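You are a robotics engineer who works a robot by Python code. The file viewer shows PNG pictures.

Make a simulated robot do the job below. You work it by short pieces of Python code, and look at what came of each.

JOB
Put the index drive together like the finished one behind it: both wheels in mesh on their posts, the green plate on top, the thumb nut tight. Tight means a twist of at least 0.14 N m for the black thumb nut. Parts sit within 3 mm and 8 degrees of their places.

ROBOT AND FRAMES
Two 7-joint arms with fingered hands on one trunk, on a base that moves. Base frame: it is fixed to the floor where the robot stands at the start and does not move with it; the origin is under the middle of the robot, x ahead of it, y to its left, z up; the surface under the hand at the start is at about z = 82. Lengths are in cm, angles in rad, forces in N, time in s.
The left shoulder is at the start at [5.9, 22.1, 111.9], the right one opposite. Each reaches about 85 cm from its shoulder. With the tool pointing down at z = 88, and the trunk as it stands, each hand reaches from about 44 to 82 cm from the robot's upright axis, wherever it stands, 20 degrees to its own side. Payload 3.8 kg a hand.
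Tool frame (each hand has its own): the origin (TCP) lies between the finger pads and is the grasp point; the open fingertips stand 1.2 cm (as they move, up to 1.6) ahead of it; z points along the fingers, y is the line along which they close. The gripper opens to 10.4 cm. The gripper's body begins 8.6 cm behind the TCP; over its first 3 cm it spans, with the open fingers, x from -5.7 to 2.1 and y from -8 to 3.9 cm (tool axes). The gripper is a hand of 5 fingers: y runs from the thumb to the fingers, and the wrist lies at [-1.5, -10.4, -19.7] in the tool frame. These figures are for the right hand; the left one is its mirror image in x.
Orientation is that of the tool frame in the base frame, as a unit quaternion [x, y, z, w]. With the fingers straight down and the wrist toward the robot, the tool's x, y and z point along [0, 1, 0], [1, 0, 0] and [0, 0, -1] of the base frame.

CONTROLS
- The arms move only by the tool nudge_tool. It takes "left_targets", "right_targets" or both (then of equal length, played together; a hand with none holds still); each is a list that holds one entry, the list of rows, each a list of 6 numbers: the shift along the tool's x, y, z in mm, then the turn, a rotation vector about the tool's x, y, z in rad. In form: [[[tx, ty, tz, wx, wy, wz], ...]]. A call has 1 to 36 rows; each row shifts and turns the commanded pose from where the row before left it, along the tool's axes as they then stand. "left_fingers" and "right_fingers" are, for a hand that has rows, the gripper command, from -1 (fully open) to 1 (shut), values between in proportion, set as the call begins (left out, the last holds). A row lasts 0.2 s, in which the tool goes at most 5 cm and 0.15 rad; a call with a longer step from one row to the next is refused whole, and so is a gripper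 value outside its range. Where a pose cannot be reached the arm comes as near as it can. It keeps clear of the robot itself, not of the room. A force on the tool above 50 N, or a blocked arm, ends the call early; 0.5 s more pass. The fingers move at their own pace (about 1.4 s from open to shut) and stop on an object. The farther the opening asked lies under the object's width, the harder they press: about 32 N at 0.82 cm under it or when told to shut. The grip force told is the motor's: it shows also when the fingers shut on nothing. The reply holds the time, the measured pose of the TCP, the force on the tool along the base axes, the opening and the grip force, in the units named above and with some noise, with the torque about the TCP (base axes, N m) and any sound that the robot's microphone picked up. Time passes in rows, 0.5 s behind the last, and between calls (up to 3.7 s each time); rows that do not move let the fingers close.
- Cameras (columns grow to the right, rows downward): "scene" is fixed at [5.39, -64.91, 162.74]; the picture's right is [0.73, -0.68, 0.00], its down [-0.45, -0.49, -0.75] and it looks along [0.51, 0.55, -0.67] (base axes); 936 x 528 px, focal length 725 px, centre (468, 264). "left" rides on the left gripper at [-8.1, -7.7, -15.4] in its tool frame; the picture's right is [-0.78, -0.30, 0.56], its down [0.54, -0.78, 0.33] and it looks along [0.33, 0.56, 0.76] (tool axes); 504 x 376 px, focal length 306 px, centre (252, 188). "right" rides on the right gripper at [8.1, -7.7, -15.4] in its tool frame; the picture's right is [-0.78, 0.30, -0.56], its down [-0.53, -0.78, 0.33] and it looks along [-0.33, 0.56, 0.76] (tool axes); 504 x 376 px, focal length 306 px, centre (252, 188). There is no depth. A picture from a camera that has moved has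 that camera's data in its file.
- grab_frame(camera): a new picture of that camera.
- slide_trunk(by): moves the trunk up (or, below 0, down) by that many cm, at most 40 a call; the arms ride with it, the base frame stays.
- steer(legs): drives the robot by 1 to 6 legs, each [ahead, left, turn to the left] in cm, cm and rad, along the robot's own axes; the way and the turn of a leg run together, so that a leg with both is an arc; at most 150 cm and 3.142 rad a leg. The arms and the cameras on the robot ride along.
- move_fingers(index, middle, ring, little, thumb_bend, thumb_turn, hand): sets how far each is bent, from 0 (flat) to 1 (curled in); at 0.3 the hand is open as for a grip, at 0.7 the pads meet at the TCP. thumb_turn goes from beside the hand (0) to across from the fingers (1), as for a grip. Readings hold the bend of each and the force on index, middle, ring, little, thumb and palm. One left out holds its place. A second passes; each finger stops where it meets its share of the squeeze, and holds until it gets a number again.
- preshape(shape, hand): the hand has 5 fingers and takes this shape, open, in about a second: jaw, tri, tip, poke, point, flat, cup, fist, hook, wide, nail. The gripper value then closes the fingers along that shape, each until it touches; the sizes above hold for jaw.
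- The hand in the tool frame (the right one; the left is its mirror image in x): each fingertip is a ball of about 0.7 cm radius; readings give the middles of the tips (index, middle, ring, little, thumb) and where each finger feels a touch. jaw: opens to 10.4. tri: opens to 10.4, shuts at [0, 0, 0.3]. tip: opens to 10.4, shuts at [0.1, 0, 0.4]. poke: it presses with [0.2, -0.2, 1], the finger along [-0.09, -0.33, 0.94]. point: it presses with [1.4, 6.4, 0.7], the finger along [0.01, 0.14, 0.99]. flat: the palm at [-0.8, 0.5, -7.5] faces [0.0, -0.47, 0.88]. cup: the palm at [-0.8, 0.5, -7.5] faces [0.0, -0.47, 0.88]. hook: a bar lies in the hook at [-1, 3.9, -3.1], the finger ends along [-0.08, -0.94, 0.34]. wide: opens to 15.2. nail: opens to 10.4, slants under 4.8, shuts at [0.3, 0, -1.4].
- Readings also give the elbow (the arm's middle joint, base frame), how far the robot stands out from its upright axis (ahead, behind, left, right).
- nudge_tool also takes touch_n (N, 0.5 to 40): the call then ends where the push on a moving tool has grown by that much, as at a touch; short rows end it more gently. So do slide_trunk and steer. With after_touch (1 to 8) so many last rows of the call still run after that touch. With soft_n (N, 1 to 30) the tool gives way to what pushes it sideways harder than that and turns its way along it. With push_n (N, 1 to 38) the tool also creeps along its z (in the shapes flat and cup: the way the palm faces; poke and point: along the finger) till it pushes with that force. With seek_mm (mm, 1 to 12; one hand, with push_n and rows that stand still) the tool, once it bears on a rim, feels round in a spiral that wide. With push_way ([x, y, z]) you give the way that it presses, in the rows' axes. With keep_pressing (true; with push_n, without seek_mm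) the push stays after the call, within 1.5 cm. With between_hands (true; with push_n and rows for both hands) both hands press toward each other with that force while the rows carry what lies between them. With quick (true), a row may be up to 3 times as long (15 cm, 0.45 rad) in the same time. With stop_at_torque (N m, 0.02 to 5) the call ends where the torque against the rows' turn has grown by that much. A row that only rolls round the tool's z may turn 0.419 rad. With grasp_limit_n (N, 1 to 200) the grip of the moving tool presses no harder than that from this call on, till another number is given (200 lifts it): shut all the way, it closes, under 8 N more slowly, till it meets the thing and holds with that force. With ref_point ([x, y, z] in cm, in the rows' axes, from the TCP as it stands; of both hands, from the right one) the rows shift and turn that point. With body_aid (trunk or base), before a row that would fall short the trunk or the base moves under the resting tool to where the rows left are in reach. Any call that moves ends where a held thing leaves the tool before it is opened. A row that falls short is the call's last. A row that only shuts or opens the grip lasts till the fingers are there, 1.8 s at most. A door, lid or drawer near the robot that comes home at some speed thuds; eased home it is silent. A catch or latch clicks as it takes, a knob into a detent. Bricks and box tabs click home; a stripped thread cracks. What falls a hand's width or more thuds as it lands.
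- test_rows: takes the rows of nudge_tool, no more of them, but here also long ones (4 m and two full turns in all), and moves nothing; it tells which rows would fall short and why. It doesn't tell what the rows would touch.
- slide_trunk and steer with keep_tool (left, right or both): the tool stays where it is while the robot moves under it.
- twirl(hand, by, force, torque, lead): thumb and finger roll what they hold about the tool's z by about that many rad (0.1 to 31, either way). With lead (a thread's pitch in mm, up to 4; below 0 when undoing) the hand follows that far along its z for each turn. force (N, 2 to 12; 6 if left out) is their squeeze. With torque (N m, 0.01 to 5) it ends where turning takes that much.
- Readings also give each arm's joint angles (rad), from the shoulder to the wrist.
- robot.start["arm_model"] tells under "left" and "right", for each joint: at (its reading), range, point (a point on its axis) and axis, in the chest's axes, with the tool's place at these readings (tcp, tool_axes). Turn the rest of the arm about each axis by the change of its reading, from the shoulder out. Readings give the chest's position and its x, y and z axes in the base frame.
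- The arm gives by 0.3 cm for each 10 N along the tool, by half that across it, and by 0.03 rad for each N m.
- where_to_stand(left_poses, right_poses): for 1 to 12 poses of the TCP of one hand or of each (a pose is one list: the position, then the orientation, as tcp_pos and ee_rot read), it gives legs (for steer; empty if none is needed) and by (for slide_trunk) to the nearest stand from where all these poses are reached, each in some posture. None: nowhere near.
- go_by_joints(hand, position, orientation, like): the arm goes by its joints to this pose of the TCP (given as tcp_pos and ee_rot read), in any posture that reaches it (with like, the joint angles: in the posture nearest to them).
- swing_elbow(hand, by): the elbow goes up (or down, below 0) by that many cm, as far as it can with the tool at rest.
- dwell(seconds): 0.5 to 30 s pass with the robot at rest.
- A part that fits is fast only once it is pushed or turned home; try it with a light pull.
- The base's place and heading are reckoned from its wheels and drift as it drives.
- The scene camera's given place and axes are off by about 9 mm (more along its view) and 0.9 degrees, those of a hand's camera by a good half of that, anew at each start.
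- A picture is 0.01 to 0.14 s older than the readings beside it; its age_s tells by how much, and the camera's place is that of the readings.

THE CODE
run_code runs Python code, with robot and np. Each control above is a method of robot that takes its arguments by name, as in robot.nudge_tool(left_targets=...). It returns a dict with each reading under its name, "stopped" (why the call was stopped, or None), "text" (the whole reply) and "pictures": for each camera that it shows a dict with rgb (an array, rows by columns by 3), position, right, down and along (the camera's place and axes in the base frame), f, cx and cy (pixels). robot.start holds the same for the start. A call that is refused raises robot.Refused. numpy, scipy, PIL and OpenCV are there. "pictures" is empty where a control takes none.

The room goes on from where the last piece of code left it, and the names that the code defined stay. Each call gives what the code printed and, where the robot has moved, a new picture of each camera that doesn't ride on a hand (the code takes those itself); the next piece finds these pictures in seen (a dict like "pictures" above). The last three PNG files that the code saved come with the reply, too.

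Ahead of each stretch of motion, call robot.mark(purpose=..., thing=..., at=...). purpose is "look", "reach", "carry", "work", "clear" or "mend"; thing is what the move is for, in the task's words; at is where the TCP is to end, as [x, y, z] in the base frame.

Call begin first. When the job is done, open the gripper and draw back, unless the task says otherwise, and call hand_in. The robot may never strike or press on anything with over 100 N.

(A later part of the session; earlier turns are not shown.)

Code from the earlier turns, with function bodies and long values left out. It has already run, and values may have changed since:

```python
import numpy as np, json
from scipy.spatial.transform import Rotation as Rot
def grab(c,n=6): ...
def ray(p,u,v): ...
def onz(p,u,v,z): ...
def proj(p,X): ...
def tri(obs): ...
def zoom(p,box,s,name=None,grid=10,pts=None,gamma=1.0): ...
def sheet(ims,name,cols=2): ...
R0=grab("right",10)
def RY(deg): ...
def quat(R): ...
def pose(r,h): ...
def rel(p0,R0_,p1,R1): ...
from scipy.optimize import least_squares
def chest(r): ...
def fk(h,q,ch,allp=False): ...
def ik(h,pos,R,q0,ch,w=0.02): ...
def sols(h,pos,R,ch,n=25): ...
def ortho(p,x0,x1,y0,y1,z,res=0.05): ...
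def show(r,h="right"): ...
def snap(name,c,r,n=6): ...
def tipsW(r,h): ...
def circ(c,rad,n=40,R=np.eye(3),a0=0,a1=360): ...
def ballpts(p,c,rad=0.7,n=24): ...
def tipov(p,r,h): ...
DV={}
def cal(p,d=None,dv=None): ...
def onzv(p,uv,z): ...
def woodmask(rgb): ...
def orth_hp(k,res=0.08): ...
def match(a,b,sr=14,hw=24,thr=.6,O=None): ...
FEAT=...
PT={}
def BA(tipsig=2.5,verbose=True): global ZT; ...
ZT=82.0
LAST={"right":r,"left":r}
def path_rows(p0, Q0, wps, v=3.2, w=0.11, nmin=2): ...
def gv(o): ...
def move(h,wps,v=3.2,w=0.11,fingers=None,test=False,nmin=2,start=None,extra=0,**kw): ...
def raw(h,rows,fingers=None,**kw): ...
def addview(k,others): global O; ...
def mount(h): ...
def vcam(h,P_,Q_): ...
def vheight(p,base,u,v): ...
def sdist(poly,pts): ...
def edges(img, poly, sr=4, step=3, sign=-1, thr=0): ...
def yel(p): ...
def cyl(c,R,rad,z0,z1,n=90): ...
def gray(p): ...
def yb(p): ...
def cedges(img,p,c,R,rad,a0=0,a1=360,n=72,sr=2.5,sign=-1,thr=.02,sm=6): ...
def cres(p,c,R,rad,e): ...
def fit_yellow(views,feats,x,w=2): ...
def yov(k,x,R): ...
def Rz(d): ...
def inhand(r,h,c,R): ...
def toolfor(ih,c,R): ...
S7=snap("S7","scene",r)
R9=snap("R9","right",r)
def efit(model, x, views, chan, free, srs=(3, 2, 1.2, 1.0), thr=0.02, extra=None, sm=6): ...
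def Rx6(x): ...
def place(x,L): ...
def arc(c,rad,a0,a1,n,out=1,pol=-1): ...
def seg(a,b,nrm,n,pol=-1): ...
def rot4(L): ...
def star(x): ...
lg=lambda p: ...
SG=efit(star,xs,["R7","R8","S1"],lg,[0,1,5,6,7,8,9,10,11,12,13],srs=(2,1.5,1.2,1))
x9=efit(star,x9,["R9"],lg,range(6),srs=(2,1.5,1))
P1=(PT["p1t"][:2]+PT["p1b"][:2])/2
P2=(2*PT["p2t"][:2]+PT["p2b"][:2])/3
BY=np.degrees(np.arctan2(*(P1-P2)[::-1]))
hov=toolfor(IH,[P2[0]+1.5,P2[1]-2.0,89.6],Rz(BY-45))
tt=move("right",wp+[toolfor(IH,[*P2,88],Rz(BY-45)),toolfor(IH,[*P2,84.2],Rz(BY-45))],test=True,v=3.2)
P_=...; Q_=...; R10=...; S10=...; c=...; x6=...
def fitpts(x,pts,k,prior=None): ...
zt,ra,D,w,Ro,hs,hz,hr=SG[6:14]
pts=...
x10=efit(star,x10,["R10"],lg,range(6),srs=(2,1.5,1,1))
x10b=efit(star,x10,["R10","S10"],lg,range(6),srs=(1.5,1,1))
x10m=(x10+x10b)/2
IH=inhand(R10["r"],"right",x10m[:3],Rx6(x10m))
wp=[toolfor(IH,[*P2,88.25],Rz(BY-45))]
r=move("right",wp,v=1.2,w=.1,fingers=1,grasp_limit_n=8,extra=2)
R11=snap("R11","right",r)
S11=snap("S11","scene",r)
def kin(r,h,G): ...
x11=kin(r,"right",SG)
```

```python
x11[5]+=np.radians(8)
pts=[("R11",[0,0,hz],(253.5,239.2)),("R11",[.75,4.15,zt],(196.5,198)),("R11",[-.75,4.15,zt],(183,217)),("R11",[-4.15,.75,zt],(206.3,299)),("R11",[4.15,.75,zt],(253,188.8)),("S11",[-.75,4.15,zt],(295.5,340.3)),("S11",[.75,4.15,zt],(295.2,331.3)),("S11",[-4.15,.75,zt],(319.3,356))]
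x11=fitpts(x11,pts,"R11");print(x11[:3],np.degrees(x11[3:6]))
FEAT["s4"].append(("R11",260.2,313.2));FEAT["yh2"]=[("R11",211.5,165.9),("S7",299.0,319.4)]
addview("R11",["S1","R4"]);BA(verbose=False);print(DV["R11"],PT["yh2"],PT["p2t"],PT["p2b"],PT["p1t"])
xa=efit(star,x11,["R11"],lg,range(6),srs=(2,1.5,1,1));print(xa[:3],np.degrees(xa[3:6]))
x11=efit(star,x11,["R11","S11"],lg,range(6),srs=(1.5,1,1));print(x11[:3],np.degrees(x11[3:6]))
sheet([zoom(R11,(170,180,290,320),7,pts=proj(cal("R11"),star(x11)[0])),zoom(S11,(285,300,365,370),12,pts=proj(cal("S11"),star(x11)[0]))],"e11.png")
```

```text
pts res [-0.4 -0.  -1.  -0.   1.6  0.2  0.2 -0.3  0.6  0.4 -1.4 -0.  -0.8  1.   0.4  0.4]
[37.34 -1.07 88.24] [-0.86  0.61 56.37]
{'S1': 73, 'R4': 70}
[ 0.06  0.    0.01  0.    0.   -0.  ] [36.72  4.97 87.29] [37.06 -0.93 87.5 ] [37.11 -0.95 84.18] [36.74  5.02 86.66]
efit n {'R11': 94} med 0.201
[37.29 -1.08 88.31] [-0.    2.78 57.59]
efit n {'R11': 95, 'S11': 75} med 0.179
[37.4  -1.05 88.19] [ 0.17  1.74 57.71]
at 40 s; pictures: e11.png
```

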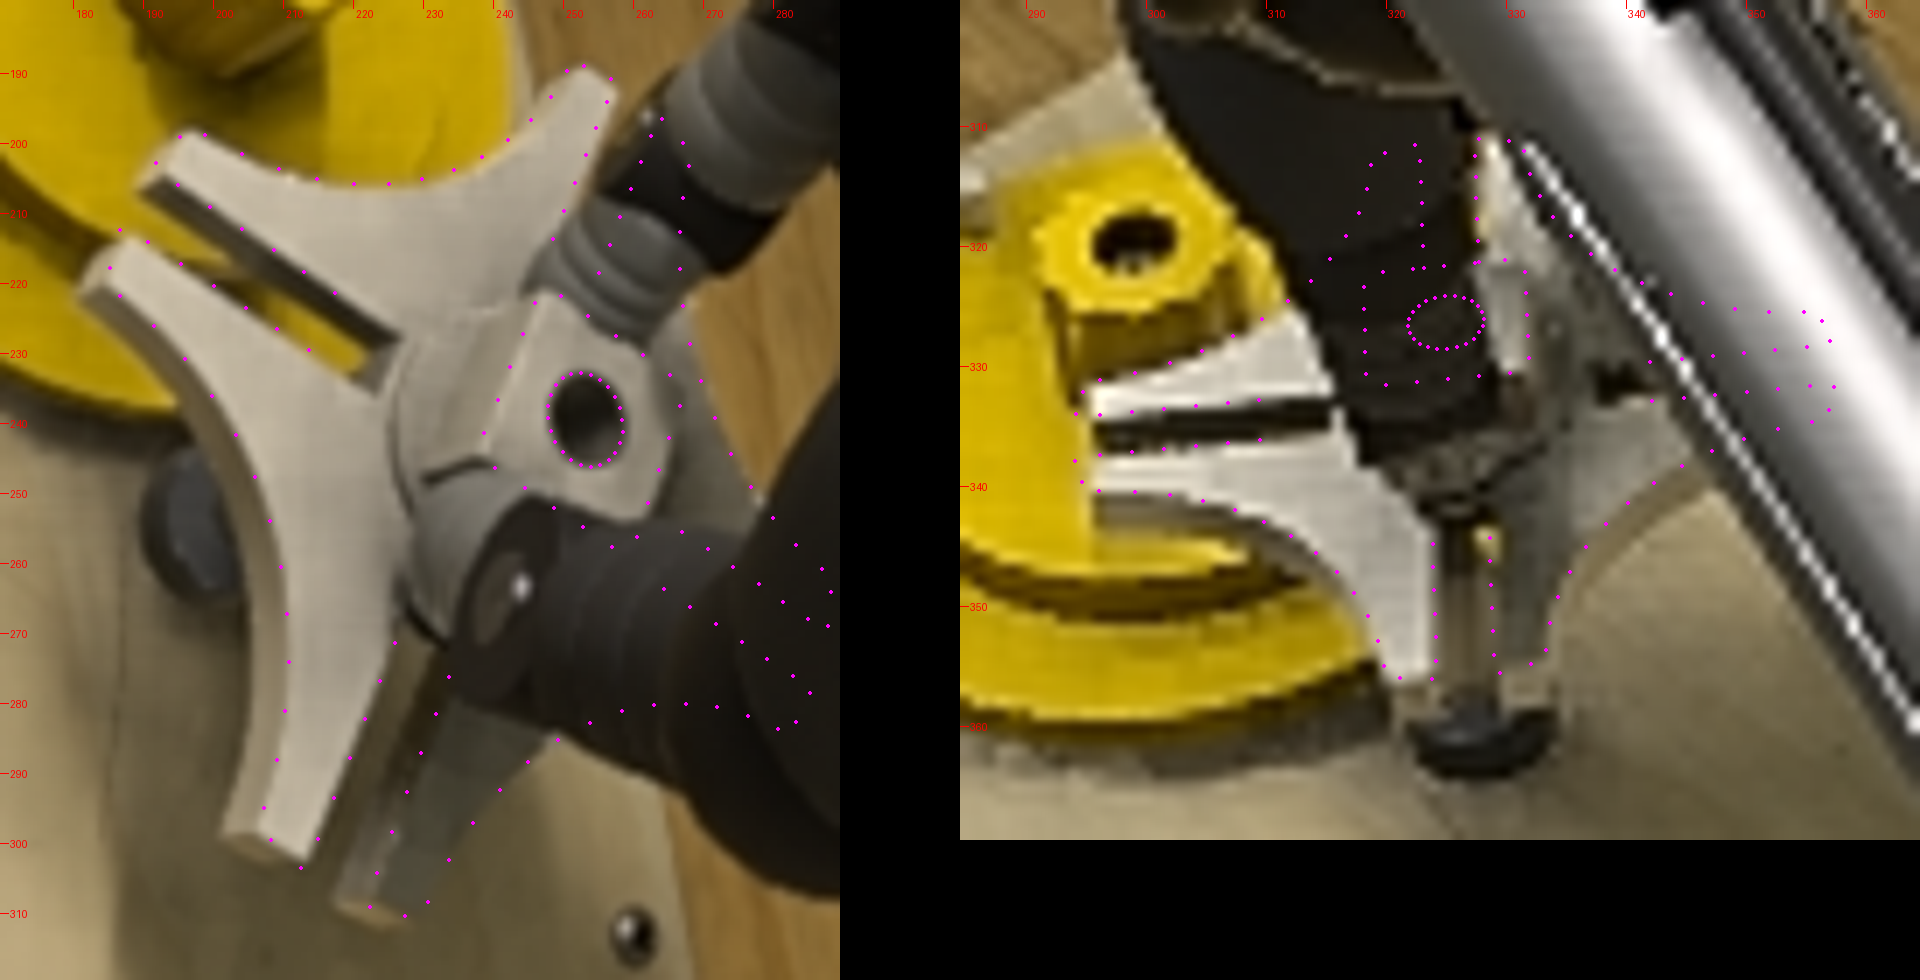

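```python
x11m=x11.copy();x11m[:3]=[37.37,-1.06,88.22]
IH=inhand(R11["r"],"right",x11m[:3],Rx6(x11m))
P2=(2*PT["p2t"][:2]+PT["p2b"][:2])/3
wp=[toolfor(IH,[*P2,87.8],Rz(51)),toolfor(IH,[*P2,87.0],Rz(48.3)),toolfor(IH,[*P2,85.35],Rz(48.3))]
r=move("right",wp,v=.3,w=.04,touch_n=4)
R12=snap("R12","right",r);S12=snap("S12","scene",r)
x12=kin(r,"right",SG);print(x12[:3],np.degrees(x12[3:6]))
x12f=efit(star,x12,["R12","S12"],lg,range(6),srs=(3,2,1.5,1,1));print(x12f[:3],np.degrees(x12f[3:6]))
sheet([zoom(R12,(170,170,290,320),7,pts=proj(cal("R12"),star(x12f)[0])),zoom(S12,(285,310,365,380),12,pts=proj(cal("S12"),star(x12f)[0]))],"d12.png")
```

```text
t 42.7 stopped: None
right tcp [37.05 -0.84 87.08] yaw 50.4 z [ 0.05 -0.02 -1.  ] F [0.1, 0.4, -0.6] M [0.0, -0.04, -0.02] open 1.46 grip 7.9
  ff [7.5, 0.1, 0.1, 0.0, 7.7, 0.0] tips [[0.11, 1.21, 0.42], [-0.96, -0.19, -5.98], [-2.47, -0.49, -6.53], [-3.71, -0.63, -7.22], [-0.02, -1.57, 0.26]] q [1.236, 0.826, -1.297, 2.4, 0.831, -1.229, 0.642]
  > right_touch: [[0.17, 0.85, 0.31], -, -, -, [-0.07, -1.06, 0.25]]
  > right joints allow a turn about the tool's z of: [2.094, -3.84]
[37.13 -0.95 85.39] [-0.05  0.03 48.54]
efit n {'R12': 99, 'S12': 67} med 0.256
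[37.08 -0.78 85.39] [ 3.52  1.8  52.47]
at 43 s; pictures: scene, d12.png
```

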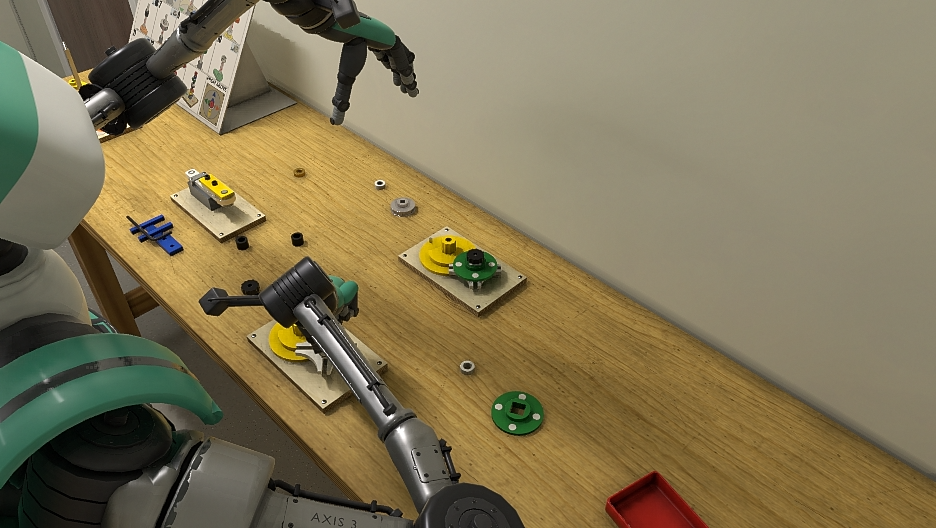

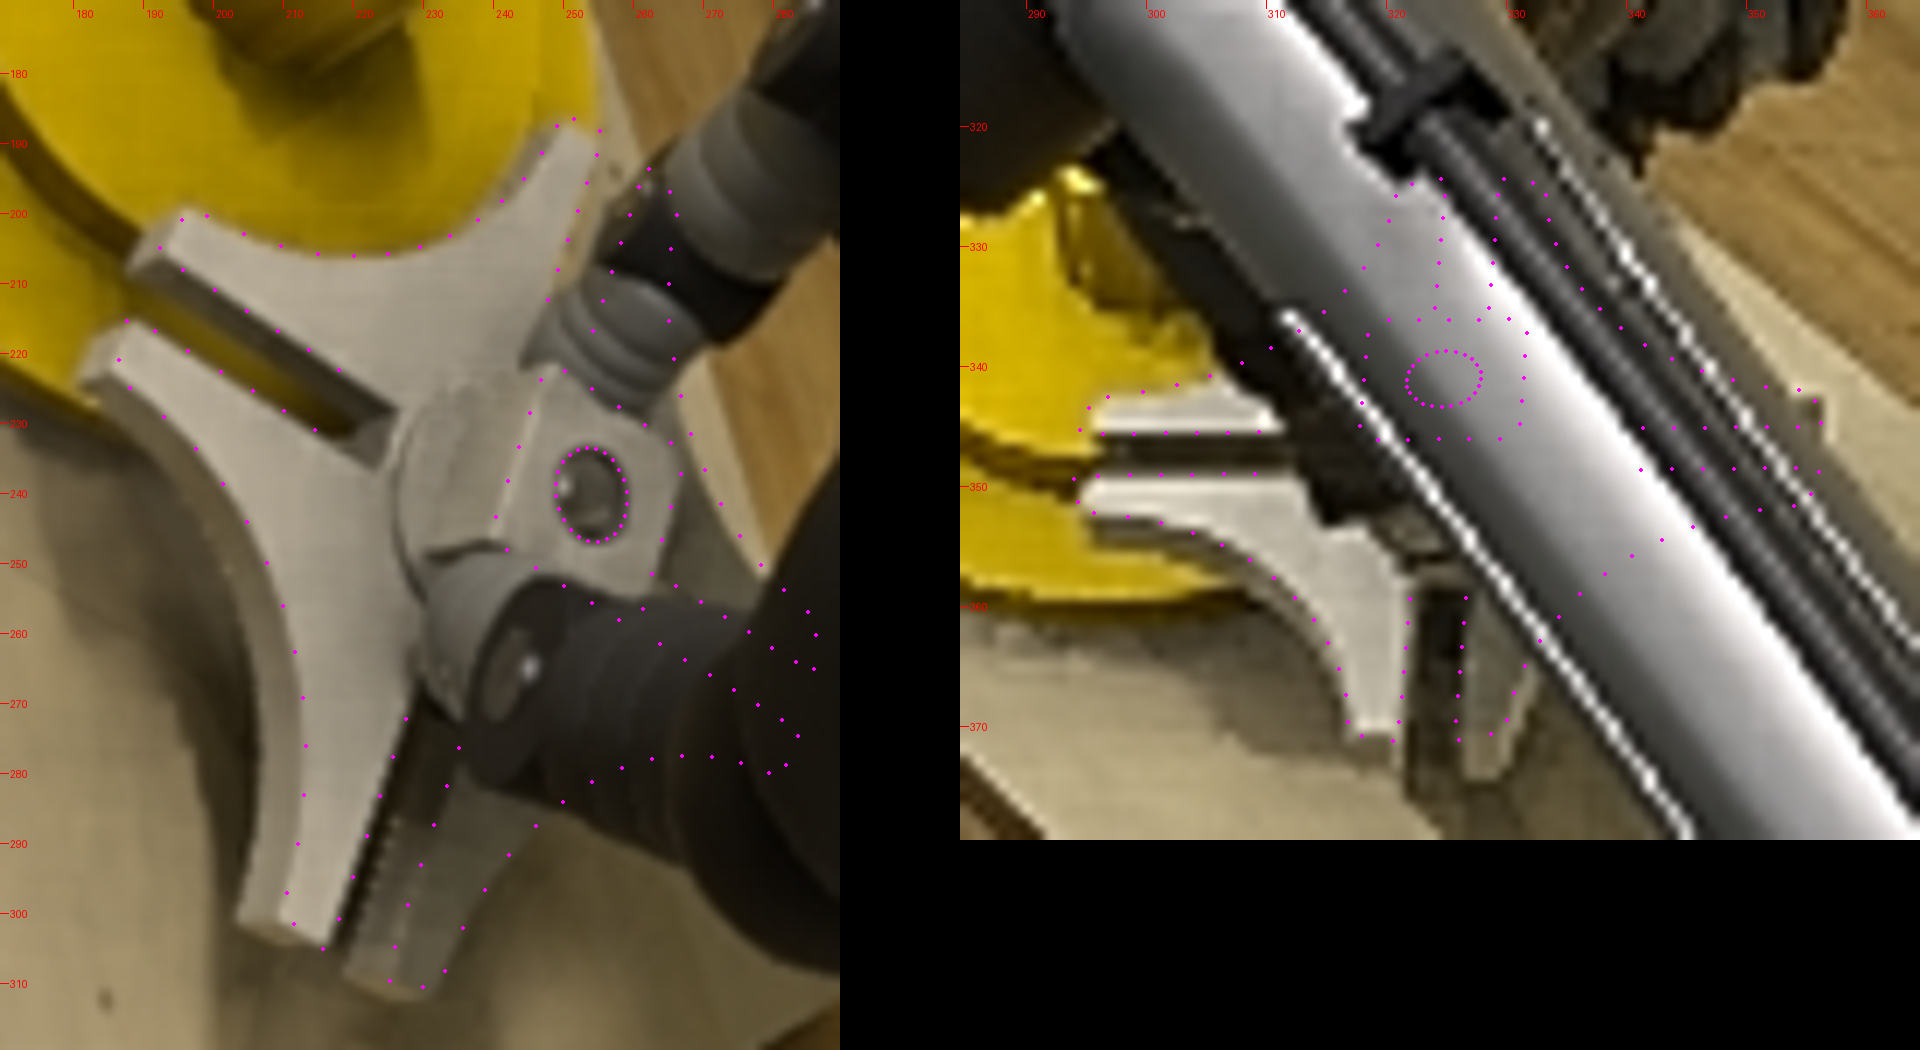

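```python
addview("R12",["S1","R4"]);BA(verbose=False);print(DV["R12"])
for vs in (["R12"],["R12","S12"]):
    x=x12.copy();x[5]=np.radians(51.5);x[:2]=P2
    x=efit(star,x,vs,lg,range(6),srs=(2.5,2,1.5,1,1),extra=lambda z:np.r_[(z[:2]-P2)/.15,z[3:5]/.05]);print(x[:3],np.degrees(x[3:6]))
    x=x12.copy();x[5]=np.radians(51.5);x[:2]=P2
    x=efit(star,x,vs,lg,[0,1,2,5],srs=(2.5,2,1.5,1,1));print(x[:3],np.degrees(x[3:6]))
print(np.degrees(np.arctan2(*(PT["yh2"][:2]-P2)[::-1]))-45)
```

```text
{'S1': 51, 'R4': 34}
[ 0.06 -0.03 -0.07 -0.    0.   -0.  ]
efit n {'R12': 101} med 0.195
[37.04 -0.85 85.4 ] [ 2.87  1.93 52.13]
efit n {'R12': 88} med 0.187
[37.19 -0.95 85.27] [-0.05  0.03 50.11]
efit n {'R12': 99, 'S12': 66} med 0.2
[37.05 -0.84 85.36] [ 3.51  2.29 52.38]
efit n {'R12': 79, 'S12': 49} med 0.267
[36.97 -0.95 85.6 ] [-0.05  0.03 50.32]
48.48098714140659
at 43 s; pictures: none, as the robot has not moved
```

```python
xm=np.r_[37.07,-.9,85.36,np.radians([1.8,1.1,51.7])]
IH=inhand(R12["r"],"right",xm[:3],Rx6(xm))
wp=[toolfor(IH,[*P2,85.2],Rz(48.4)),toolfor(IH,[*P2,84.1],Rz(48.4))]
r=move("right",wp,v=.2,w=.025,touch_n=3.5)
R13=snap("R13","right",r);S13=snap("S13","scene",r)
x13=kin(r,"right",SG);print(x13[:3],np.degrees(x13[3:6]))
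x13f=efit(star,x13,["R13"],lg,range(6),srs=(3,2,1.5,1,1));print(x13f[:3],np.degrees(x13f[3:6]))
sheet([zoom(R13,(160,160,290,320),7,pts=proj(cal("R13"),star(x13f)[0])),zoom(S13,(285,310,365,380),12,pts=proj(cal("S13"),star(x13f)[0]))],"d13.png")
```

```text
t 45.5 stopped: stopped in row 11 (right hand): the force on the tool changed by as much as was asked; the commanded pose now lies on the row's line, as far along as the tool got
right tcp [36.92 -0.71 86.01] yaw 46.9 z [ 0.07 -0.05 -1.  ] F [-0.3, -0.4, 1.5] M [-0.01, 0.0, 0.0] open 1.4 grip 7.9
  ff [7.4, 0.0, 0.0, 0.1, 7.9, 0.0] tips [[0.06, 1.3, 0.36], [-0.96, -0.19, -5.98], [-2.47, -0.49, -6.53], [-3.71, -0.63, -7.22], [-0.02, -1.57, 0.26]] q [1.216, 0.789, -1.33, 2.405, 0.726, -1.292, 0.721]
  > right_touch: [[0.04, 0.9, 0.42], -, -, -, [0.04, -1.06, 0.41]]
  > right joints allow a turn about the tool's z of: [0.873, -3.84]
  > stopped in row 11 (right hand): the force on the tool changed by as much as was asked; the commanded pose now lies on the row's line, as far along as the tool got
[36.97 -0.82 84.29] [ 0.18 -0.08 48.22]
efit n {'R13': 84} med 0.224
[36.91 -0.91 84.48] [ 1.03  1.08 49.03]
at 46 s; pictures: scene, d13.png
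```

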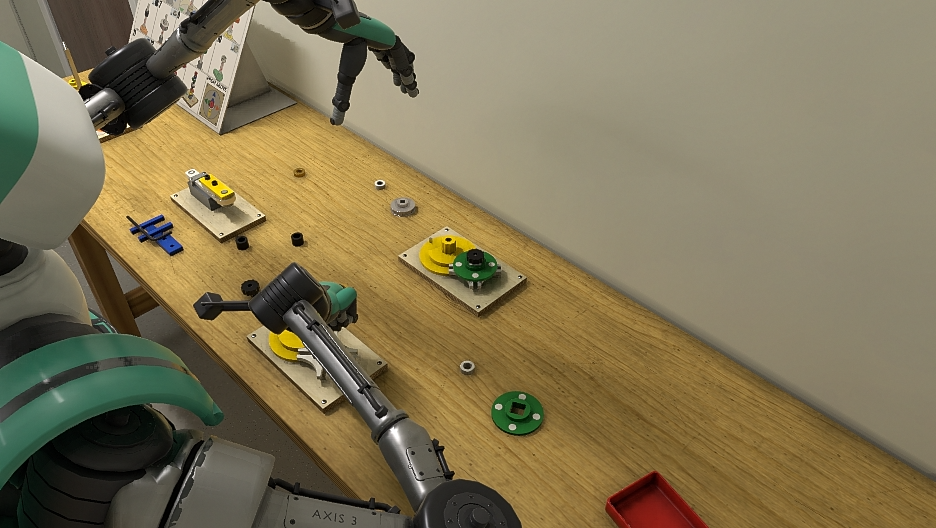

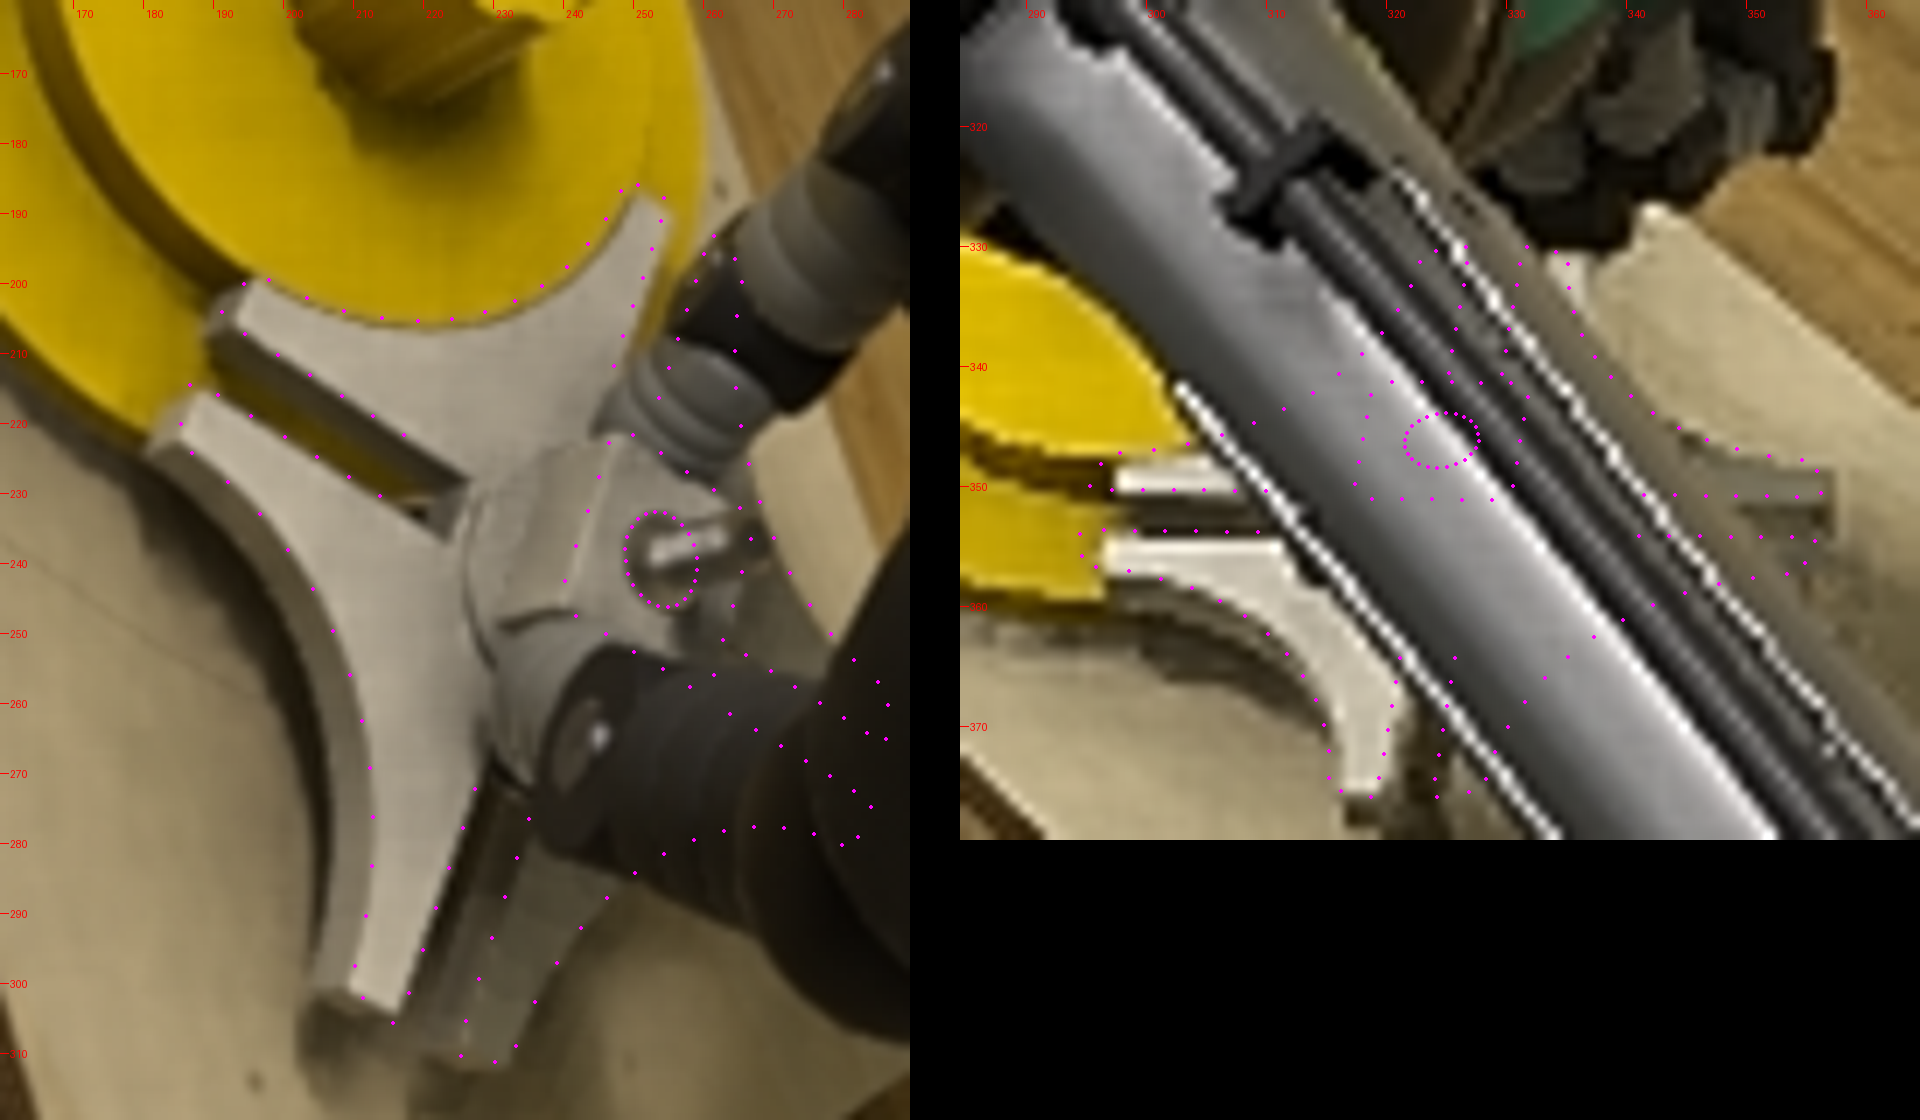

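```python
def green(x):
    Rg,z1,Rh,z2,hs,rd,dr=x[6:13]
    L=[arc([0,0,z1],Rg,0,355,72,1,-1),arc([0,0,z2],Rh,0,350,36,1,-1)]+rot4([seg([hs,-hs,z2],[hs,hs,z2],[-1,0,0],6),arc([rd,0,z1+.02],dr,0,330,12,-1,-1)])
    return place(x,L)
def gch(p):
    a=p["rgb"].astype(float);return np.log(np.clip(a[...,1]-a[...,0]*.9,0,None)+25)
gc=np.mean([PT[k] for k in ["g1","g2","g3","g4"]],0);print(gc-[0,0,ZT],np.degrees(np.arctan2(*(PT["g1"]-PT["g3"])[1::-1])),np.linalg.norm(PT["g1"]-PT["g3"])/2)
xg=np.r_[gc[:2],ZT,0,0,np.radians(30.4),3.55,gc[2]-ZT,1.7,1.15,.93,2.6,.52]
GG=efit(green,xg,["R0","S0","S7"],gch,[0,1,5,6,7,8,9,10,11,12],srs=(2,1.5,1.2,1,1),thr=.01);print(GG,np.degrees(GG[5]))
sheet([zoom(R0,(30,195,115,270),10,pts=proj(cal("R0"),green(GG)[0])),zoom(S7,(480,380,560,445),10,pts=proj(cal("S7"),green(GG)[0]))],"g.png")
print([ (k,PT[k]) for k in ["mg1","mg2","mg3","mn","nut"]])
```

```text
[ 51.12 -24.42   0.53] 30.24124011575681 2.592686990711131
efit n {'R0': 148, 'S0': 175, 'S7': 174} med 0.15
[ 51.1  -24.46  82.19   0.     0.     0.52   3.5    0.45   1.68   1.23   0.86   2.59   0.41] 29.62375583287053
[('mg1', array([62.64,  0.4 , 85.68])), ('mg2', array([62.84, -3.28, 85.69])), ('mg3', array([66.5 , -3.1 , 85.72])), ('mn', array([64.57, -1.38, 87.78])), ('nut', array([36.5 , 19.79, 83.55]))]
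at 46 s; pictures: g.png
```

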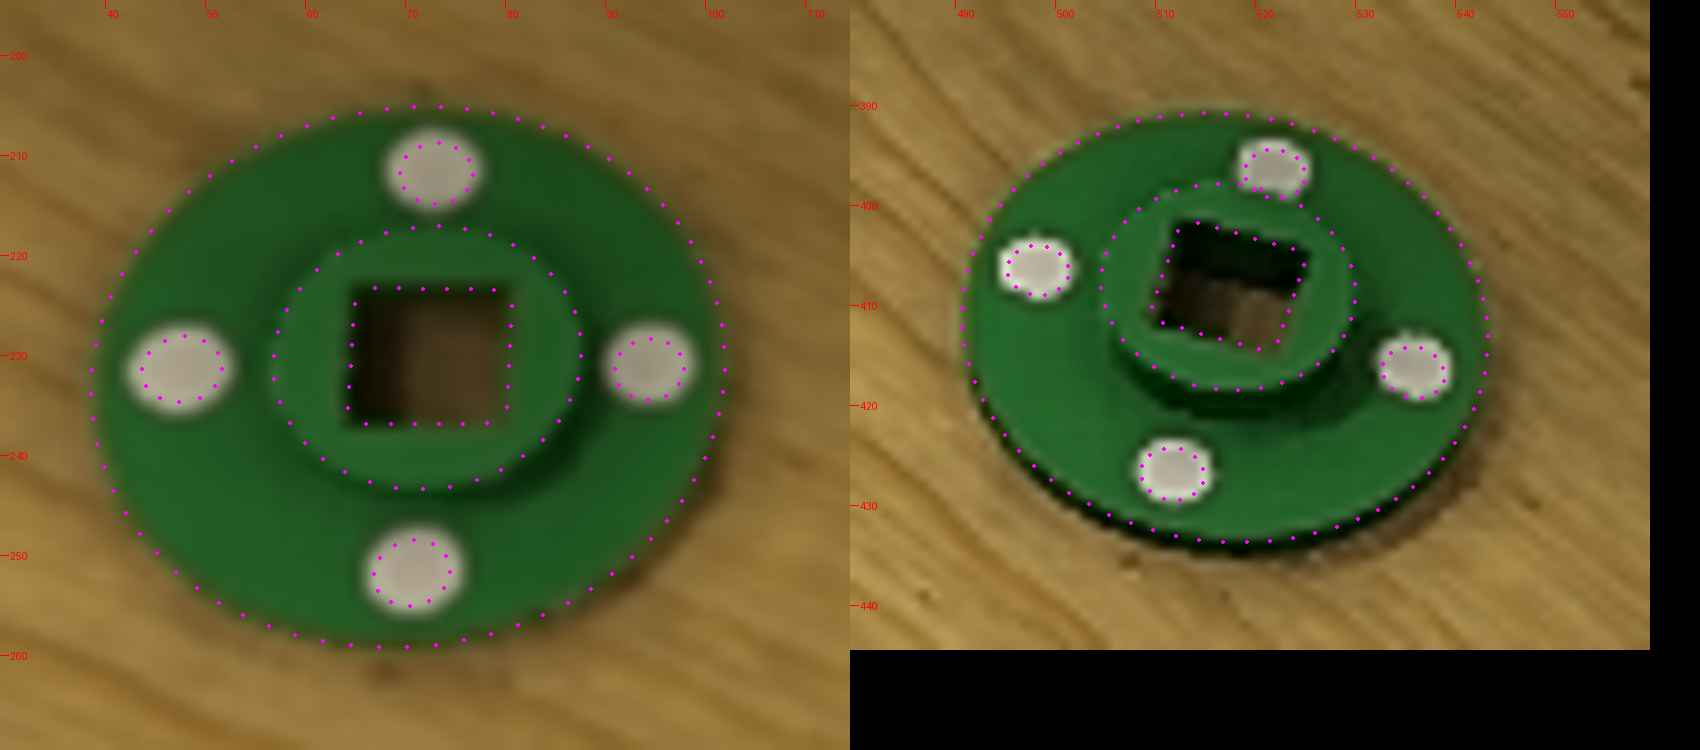

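```python
P_,Q_=pose(LAST["right"],"right")
robot.mark(purpose="clear",thing="star wheel",at=list(P_+[0,0,4]))
r=raw("right",[[0]*6],fingers=gv(3.6))
P_,Q_=pose(r,"right")
gx,gy=GG[:2]
wp=[(P_+[0,0,3.2],Q_),([40,-5.5,91.5],RY(46)),([gx,gy,88.5],RY(45))]
print(move("right",wp+[([gx,gy,82.5],RY(45))],test=True,v=3.2))
robot.mark(purpose="reach",thing="green plate",at=[gx,gy,83.0])
r=move("right",wp,v=3.2)
r=robot.preshape(shape="nail",hand="right");LAST["right"]=LAST["left"]=r;show(r)
R14=snap("R14","right",r);S14=snap("S14","scene",r)
zoom(R14,(130,150,330,350),6,"d14.png",pts=proj(cal("R14"),green(GG)[0]))
xS=SG.copy();xS[:6]=np.r_[P2,84.22,0,0,np.radians(48.4)]
xS=efit(star,xS,["S14"],lg,[0,1,5],srs=(2,1.5,1,1));print(xS[:3],np.degrees(xS[3:6]))
zoom(S14,(260,300,370,390),12,"e14.png",pts=proj(cal("S14"),star(xS)[0]))
```

```text
t 47.0 stopped: None
right tcp [36.94 -0.71 85.96] yaw 46.9 z [ 0.07 -0.05 -1.  ] F [-0.1, 0.2, 0.2] M [0.04, -0.02, -0.02] open 3.9 grip 3.7
  ff [0.0, 0.1, 0.0, 0.0, 0.1, 0.0] tips [[0.04, 2.5, 0.4], [-0.86, -0.4, -4.76], [-2.49, -0.77, -5.62], [-3.56, -0.84, -6.42], [-0.04, -2.72, 0.41]] q [1.215, 0.789, -1.33, 2.403, 0.726, -1.292, 0.721]
  > right joints allow a turn about the tool's z of: [0.873, -3.84]
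('every row is in reach', 15)
t 50.1 stopped: None
right tcp [ 51.21 -24.65  88.76] yaw 45.2 z [-0. -0. -1.] F [0.3, 0.0, -0.3] M [-0.04, 0.01, -0.01] open 3.66 grip 0.1
  ff [0.0, 0.0, 0.0, 0.1, 0.0, 0.0] tips [[0.0, 2.44, 0.43], [-0.85, -0.36, -4.75], [-2.5, -0.89, -5.6], [-3.61, -0.8, -6.14], [0.02, -2.63, 0.29]] q [1.173, 1.258, -1.031, 1.909, 1.546, -0.991, -0.225]
  > right joints allow a turn about the tool's z of: [2.967, -2.793]
t 51.0 stopped: None
right tcp [ 51.2  -24.62  88.78] yaw 45.1 z [-0.   -0.01 -1.  ] F [0.2, -0.3, 0.5] M [-0.01, 0.0, 0.01] open 9.15 grip 0.1
  ff [0.0, 0.0, 0.0, 0.1, 0.0, 0.0] tips [[-0.03, 5.47, 0.24], [-0.85, -0.36, -4.75], [-2.5, -0.89, -5.6], [-3.61, -0.8, -6.14], [0.0, -5.81, 0.23]] q [1.175, 1.258, -1.031, 1.911, 1.543, -0.993, -0.222]
efit n {'S14': 144} med 0.108
[37.11 -0.89 84.22] [ 0.    0.   47.98]
at 53 s; pictures: scene, d14.png, e14.png
```

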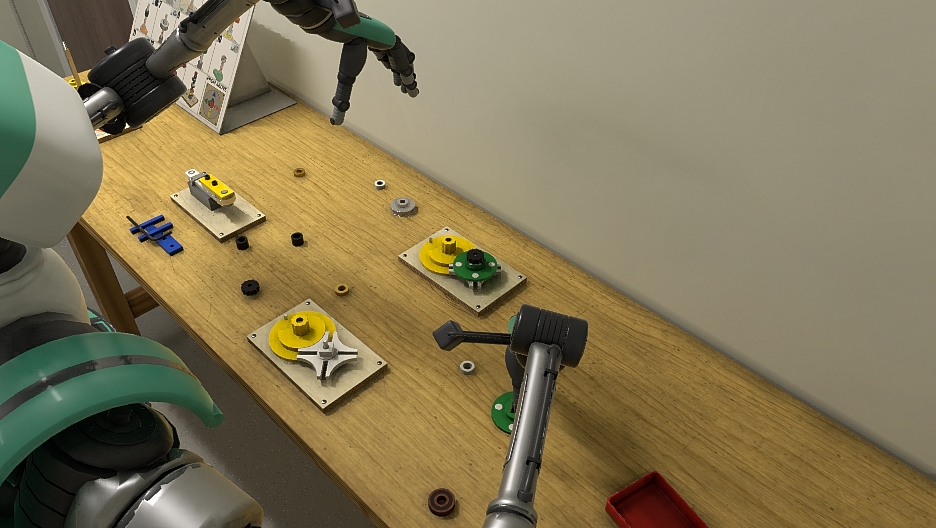

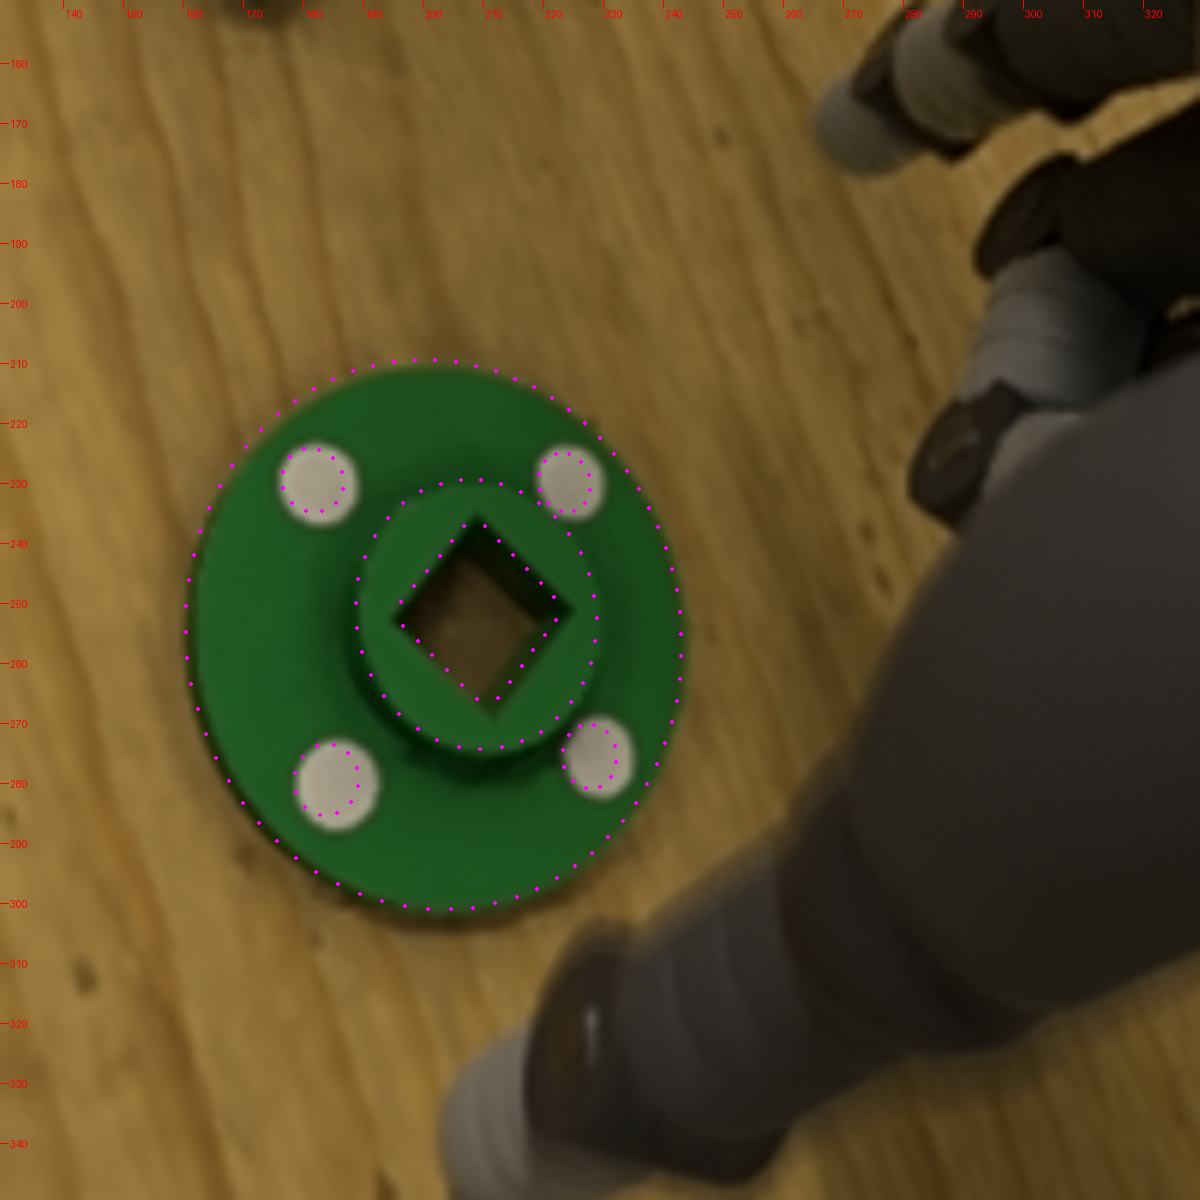

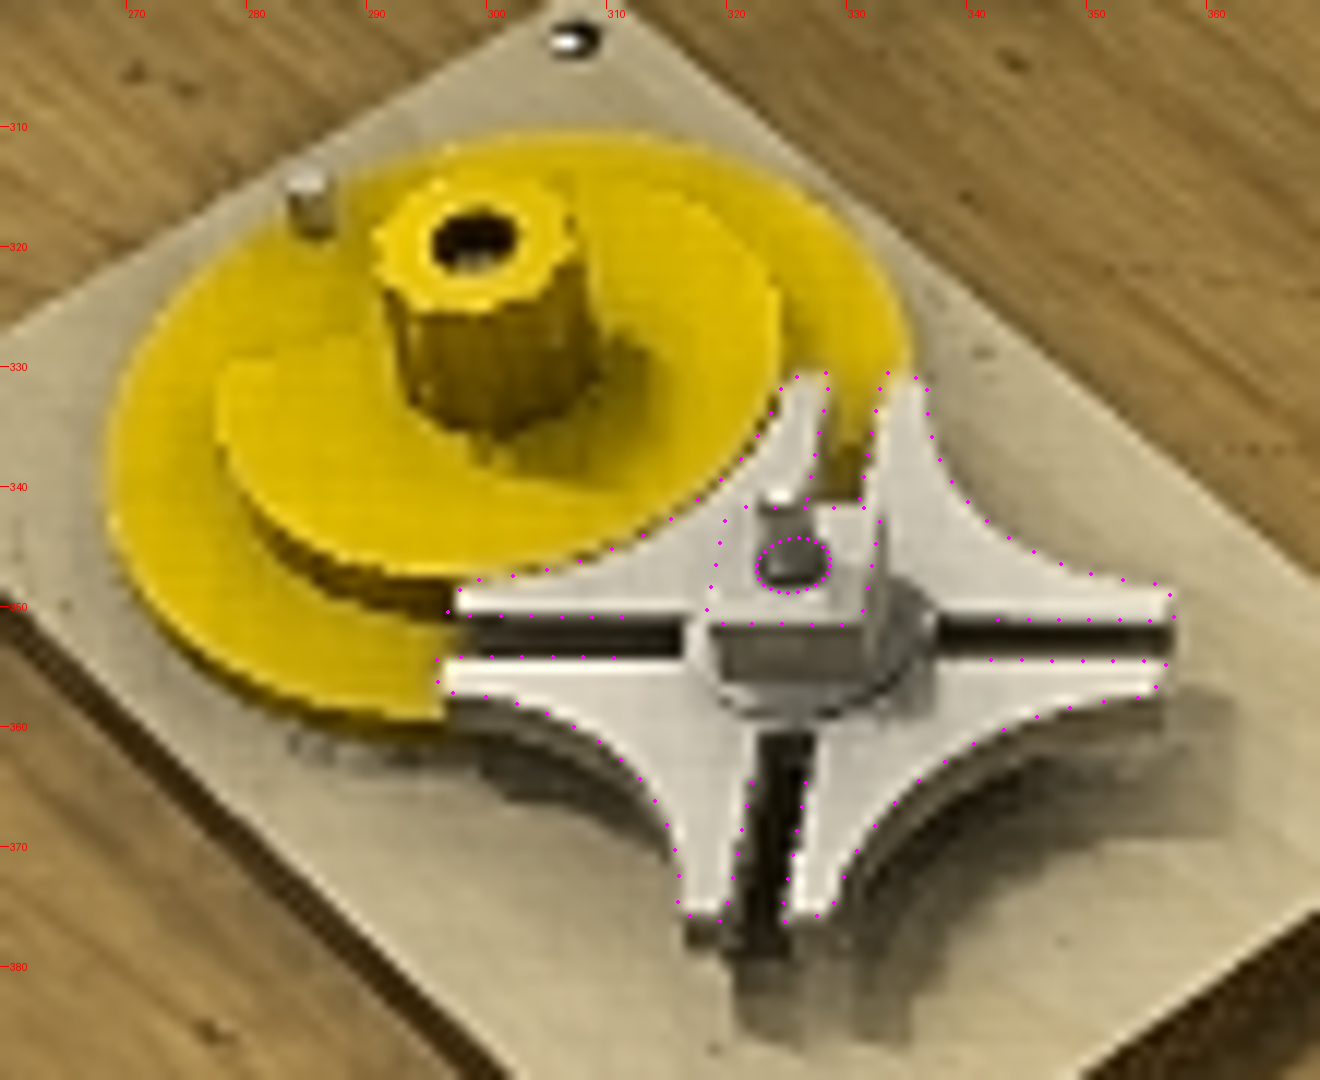

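```python
for k,uv in zip(["g1","g2","g3","g4"],[(224.5,229.8),(182.5,230),(185.5,280),(229.2,275.6)]): FEAT[k].append(("R14",*uv))
addview("R14",["S1","R0"]);BA(verbose=False)
gc=np.mean([PT[k] for k in ["g1","g2","g3","g4"]],0);print(gc,ZT)
GG[2]=ZT
GG=efit(green,GG,["R14","R0","S7"],gch,[0,1,5,6,7,8,9,10,11,12],srs=(2,1.5,1.2,1,1),thr=.01);print(GG,np.degrees(GG[5]))
gx,gy=GG[:2]
r=move("right",[([gx,gy,84.9],RY(45))],v=.9,fingers=gv(4.4),extra=1)
R15=snap("R15","right",r)
zoom(R15,(150,160,330,330),7,"d15.png",pts=np.vstack([proj(cal("R15"),green(GG)[0]),tipov(cal("R15"),r,"right")]))
```

```text
{'S1': 33, 'R0': 14}
[ 51.16 -24.4   82.63] 82.11174061979237
efit n {'R14': 170, 'R0': 172, 'S7': 153} med 0.115
[ 51.16 -24.44  82.11   0.     0.     0.53   3.5    0.42   1.69   1.19   0.87   2.56   0.51] 30.514365681555006
t 56.8 stopped: None
right tcp [ 51.15 -24.39  84.87] yaw 45.2 z [ 0.  0. -1.] F [-0.4, 0.6, -0.8] M [-0.01, 0.02, 0.01] open 4.52 grip 0.1
  ff [0.1, 0.1, 0.0, 0.1, 0.0, 0.0] tips [[0.14, 2.7, -1.41], [-0.98, -0.3, -4.83], [-2.56, -0.72, -5.61], [-3.61, -0.8, -6.14], [0.11, -3.08, -1.31]] q [1.101, 1.25, -1.061, 1.894, 1.504, -0.899, -0.244]
  > right joints allow a turn about the tool's z of: [2.967, -2.793]
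at 57 s; pictures: scene, d15.png
```

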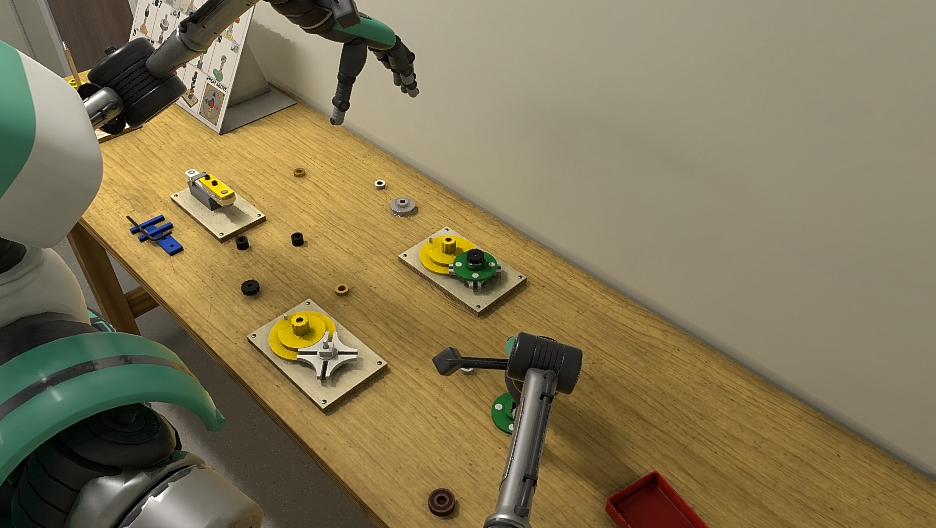

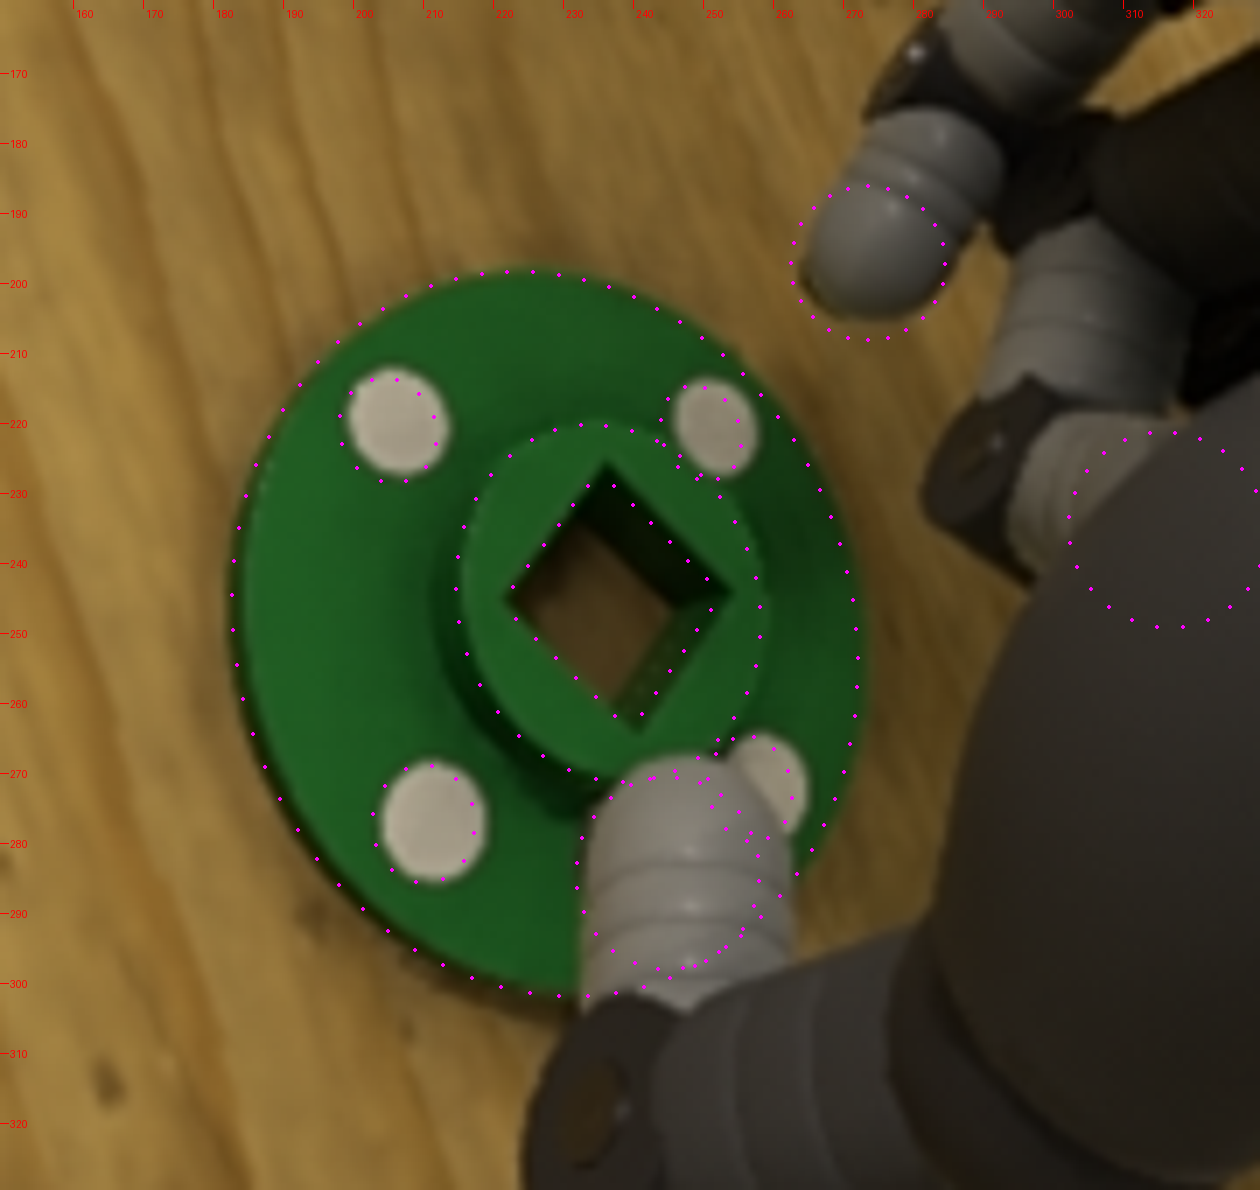

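```python
Q_=RY(45);t=np.array([gx+.03,gy+.03,0])-Q_@[.17,-.17,0]
r=move("right",[([t[0],t[1],83.0],Q_),([t[0],t[1],81.5],Q_)],v=.35,touch_n=2)
R16=snap("R16","right",r)
zoom(R16,(170,150,340,320),7,"d16.png",pts=np.vstack([proj(cal("R16"),green(GG)[0])]))
```

```text
t 59.7 stopped: stopped in row 12 (right hand): the force on the tool changed by as much as was asked; the commanded pose now lies on the row's line, as far along as the tool got
right tcp [ 51.47 -24.35  81.81] yaw 44.8 z [ 0.  0. -1.] F [-0.8, -0.4, 1.2] M [0.0, -0.02, -0.03] open 4.33 grip 0.0
  ff [0.3, 0.1, 0.0, 0.0, 0.7, 0.0] tips [[0.05, 2.94, -1.36], [-0.94, -0.43, -4.72], [-2.49, -0.75, -5.55], [-3.71, -0.8, -6.24], [0.13, -2.93, -1.49]] q [1.056, 1.222, -1.082, 1.859, 1.464, -0.843, -0.251]
  > right_touch: [[0.49, 2.62, -0.58], -, -, -, [-0.12, -2.48, -0.74]]
  > right joints allow a turn about the tool's z of: [2.967, -2.793]
  > stopped in row 12 (right hand): the force on the tool changed by as much as was asked; the commanded pose now lies on the row's line, as far along as the tool got
at 60 s; pictures: scene, d16.png
```

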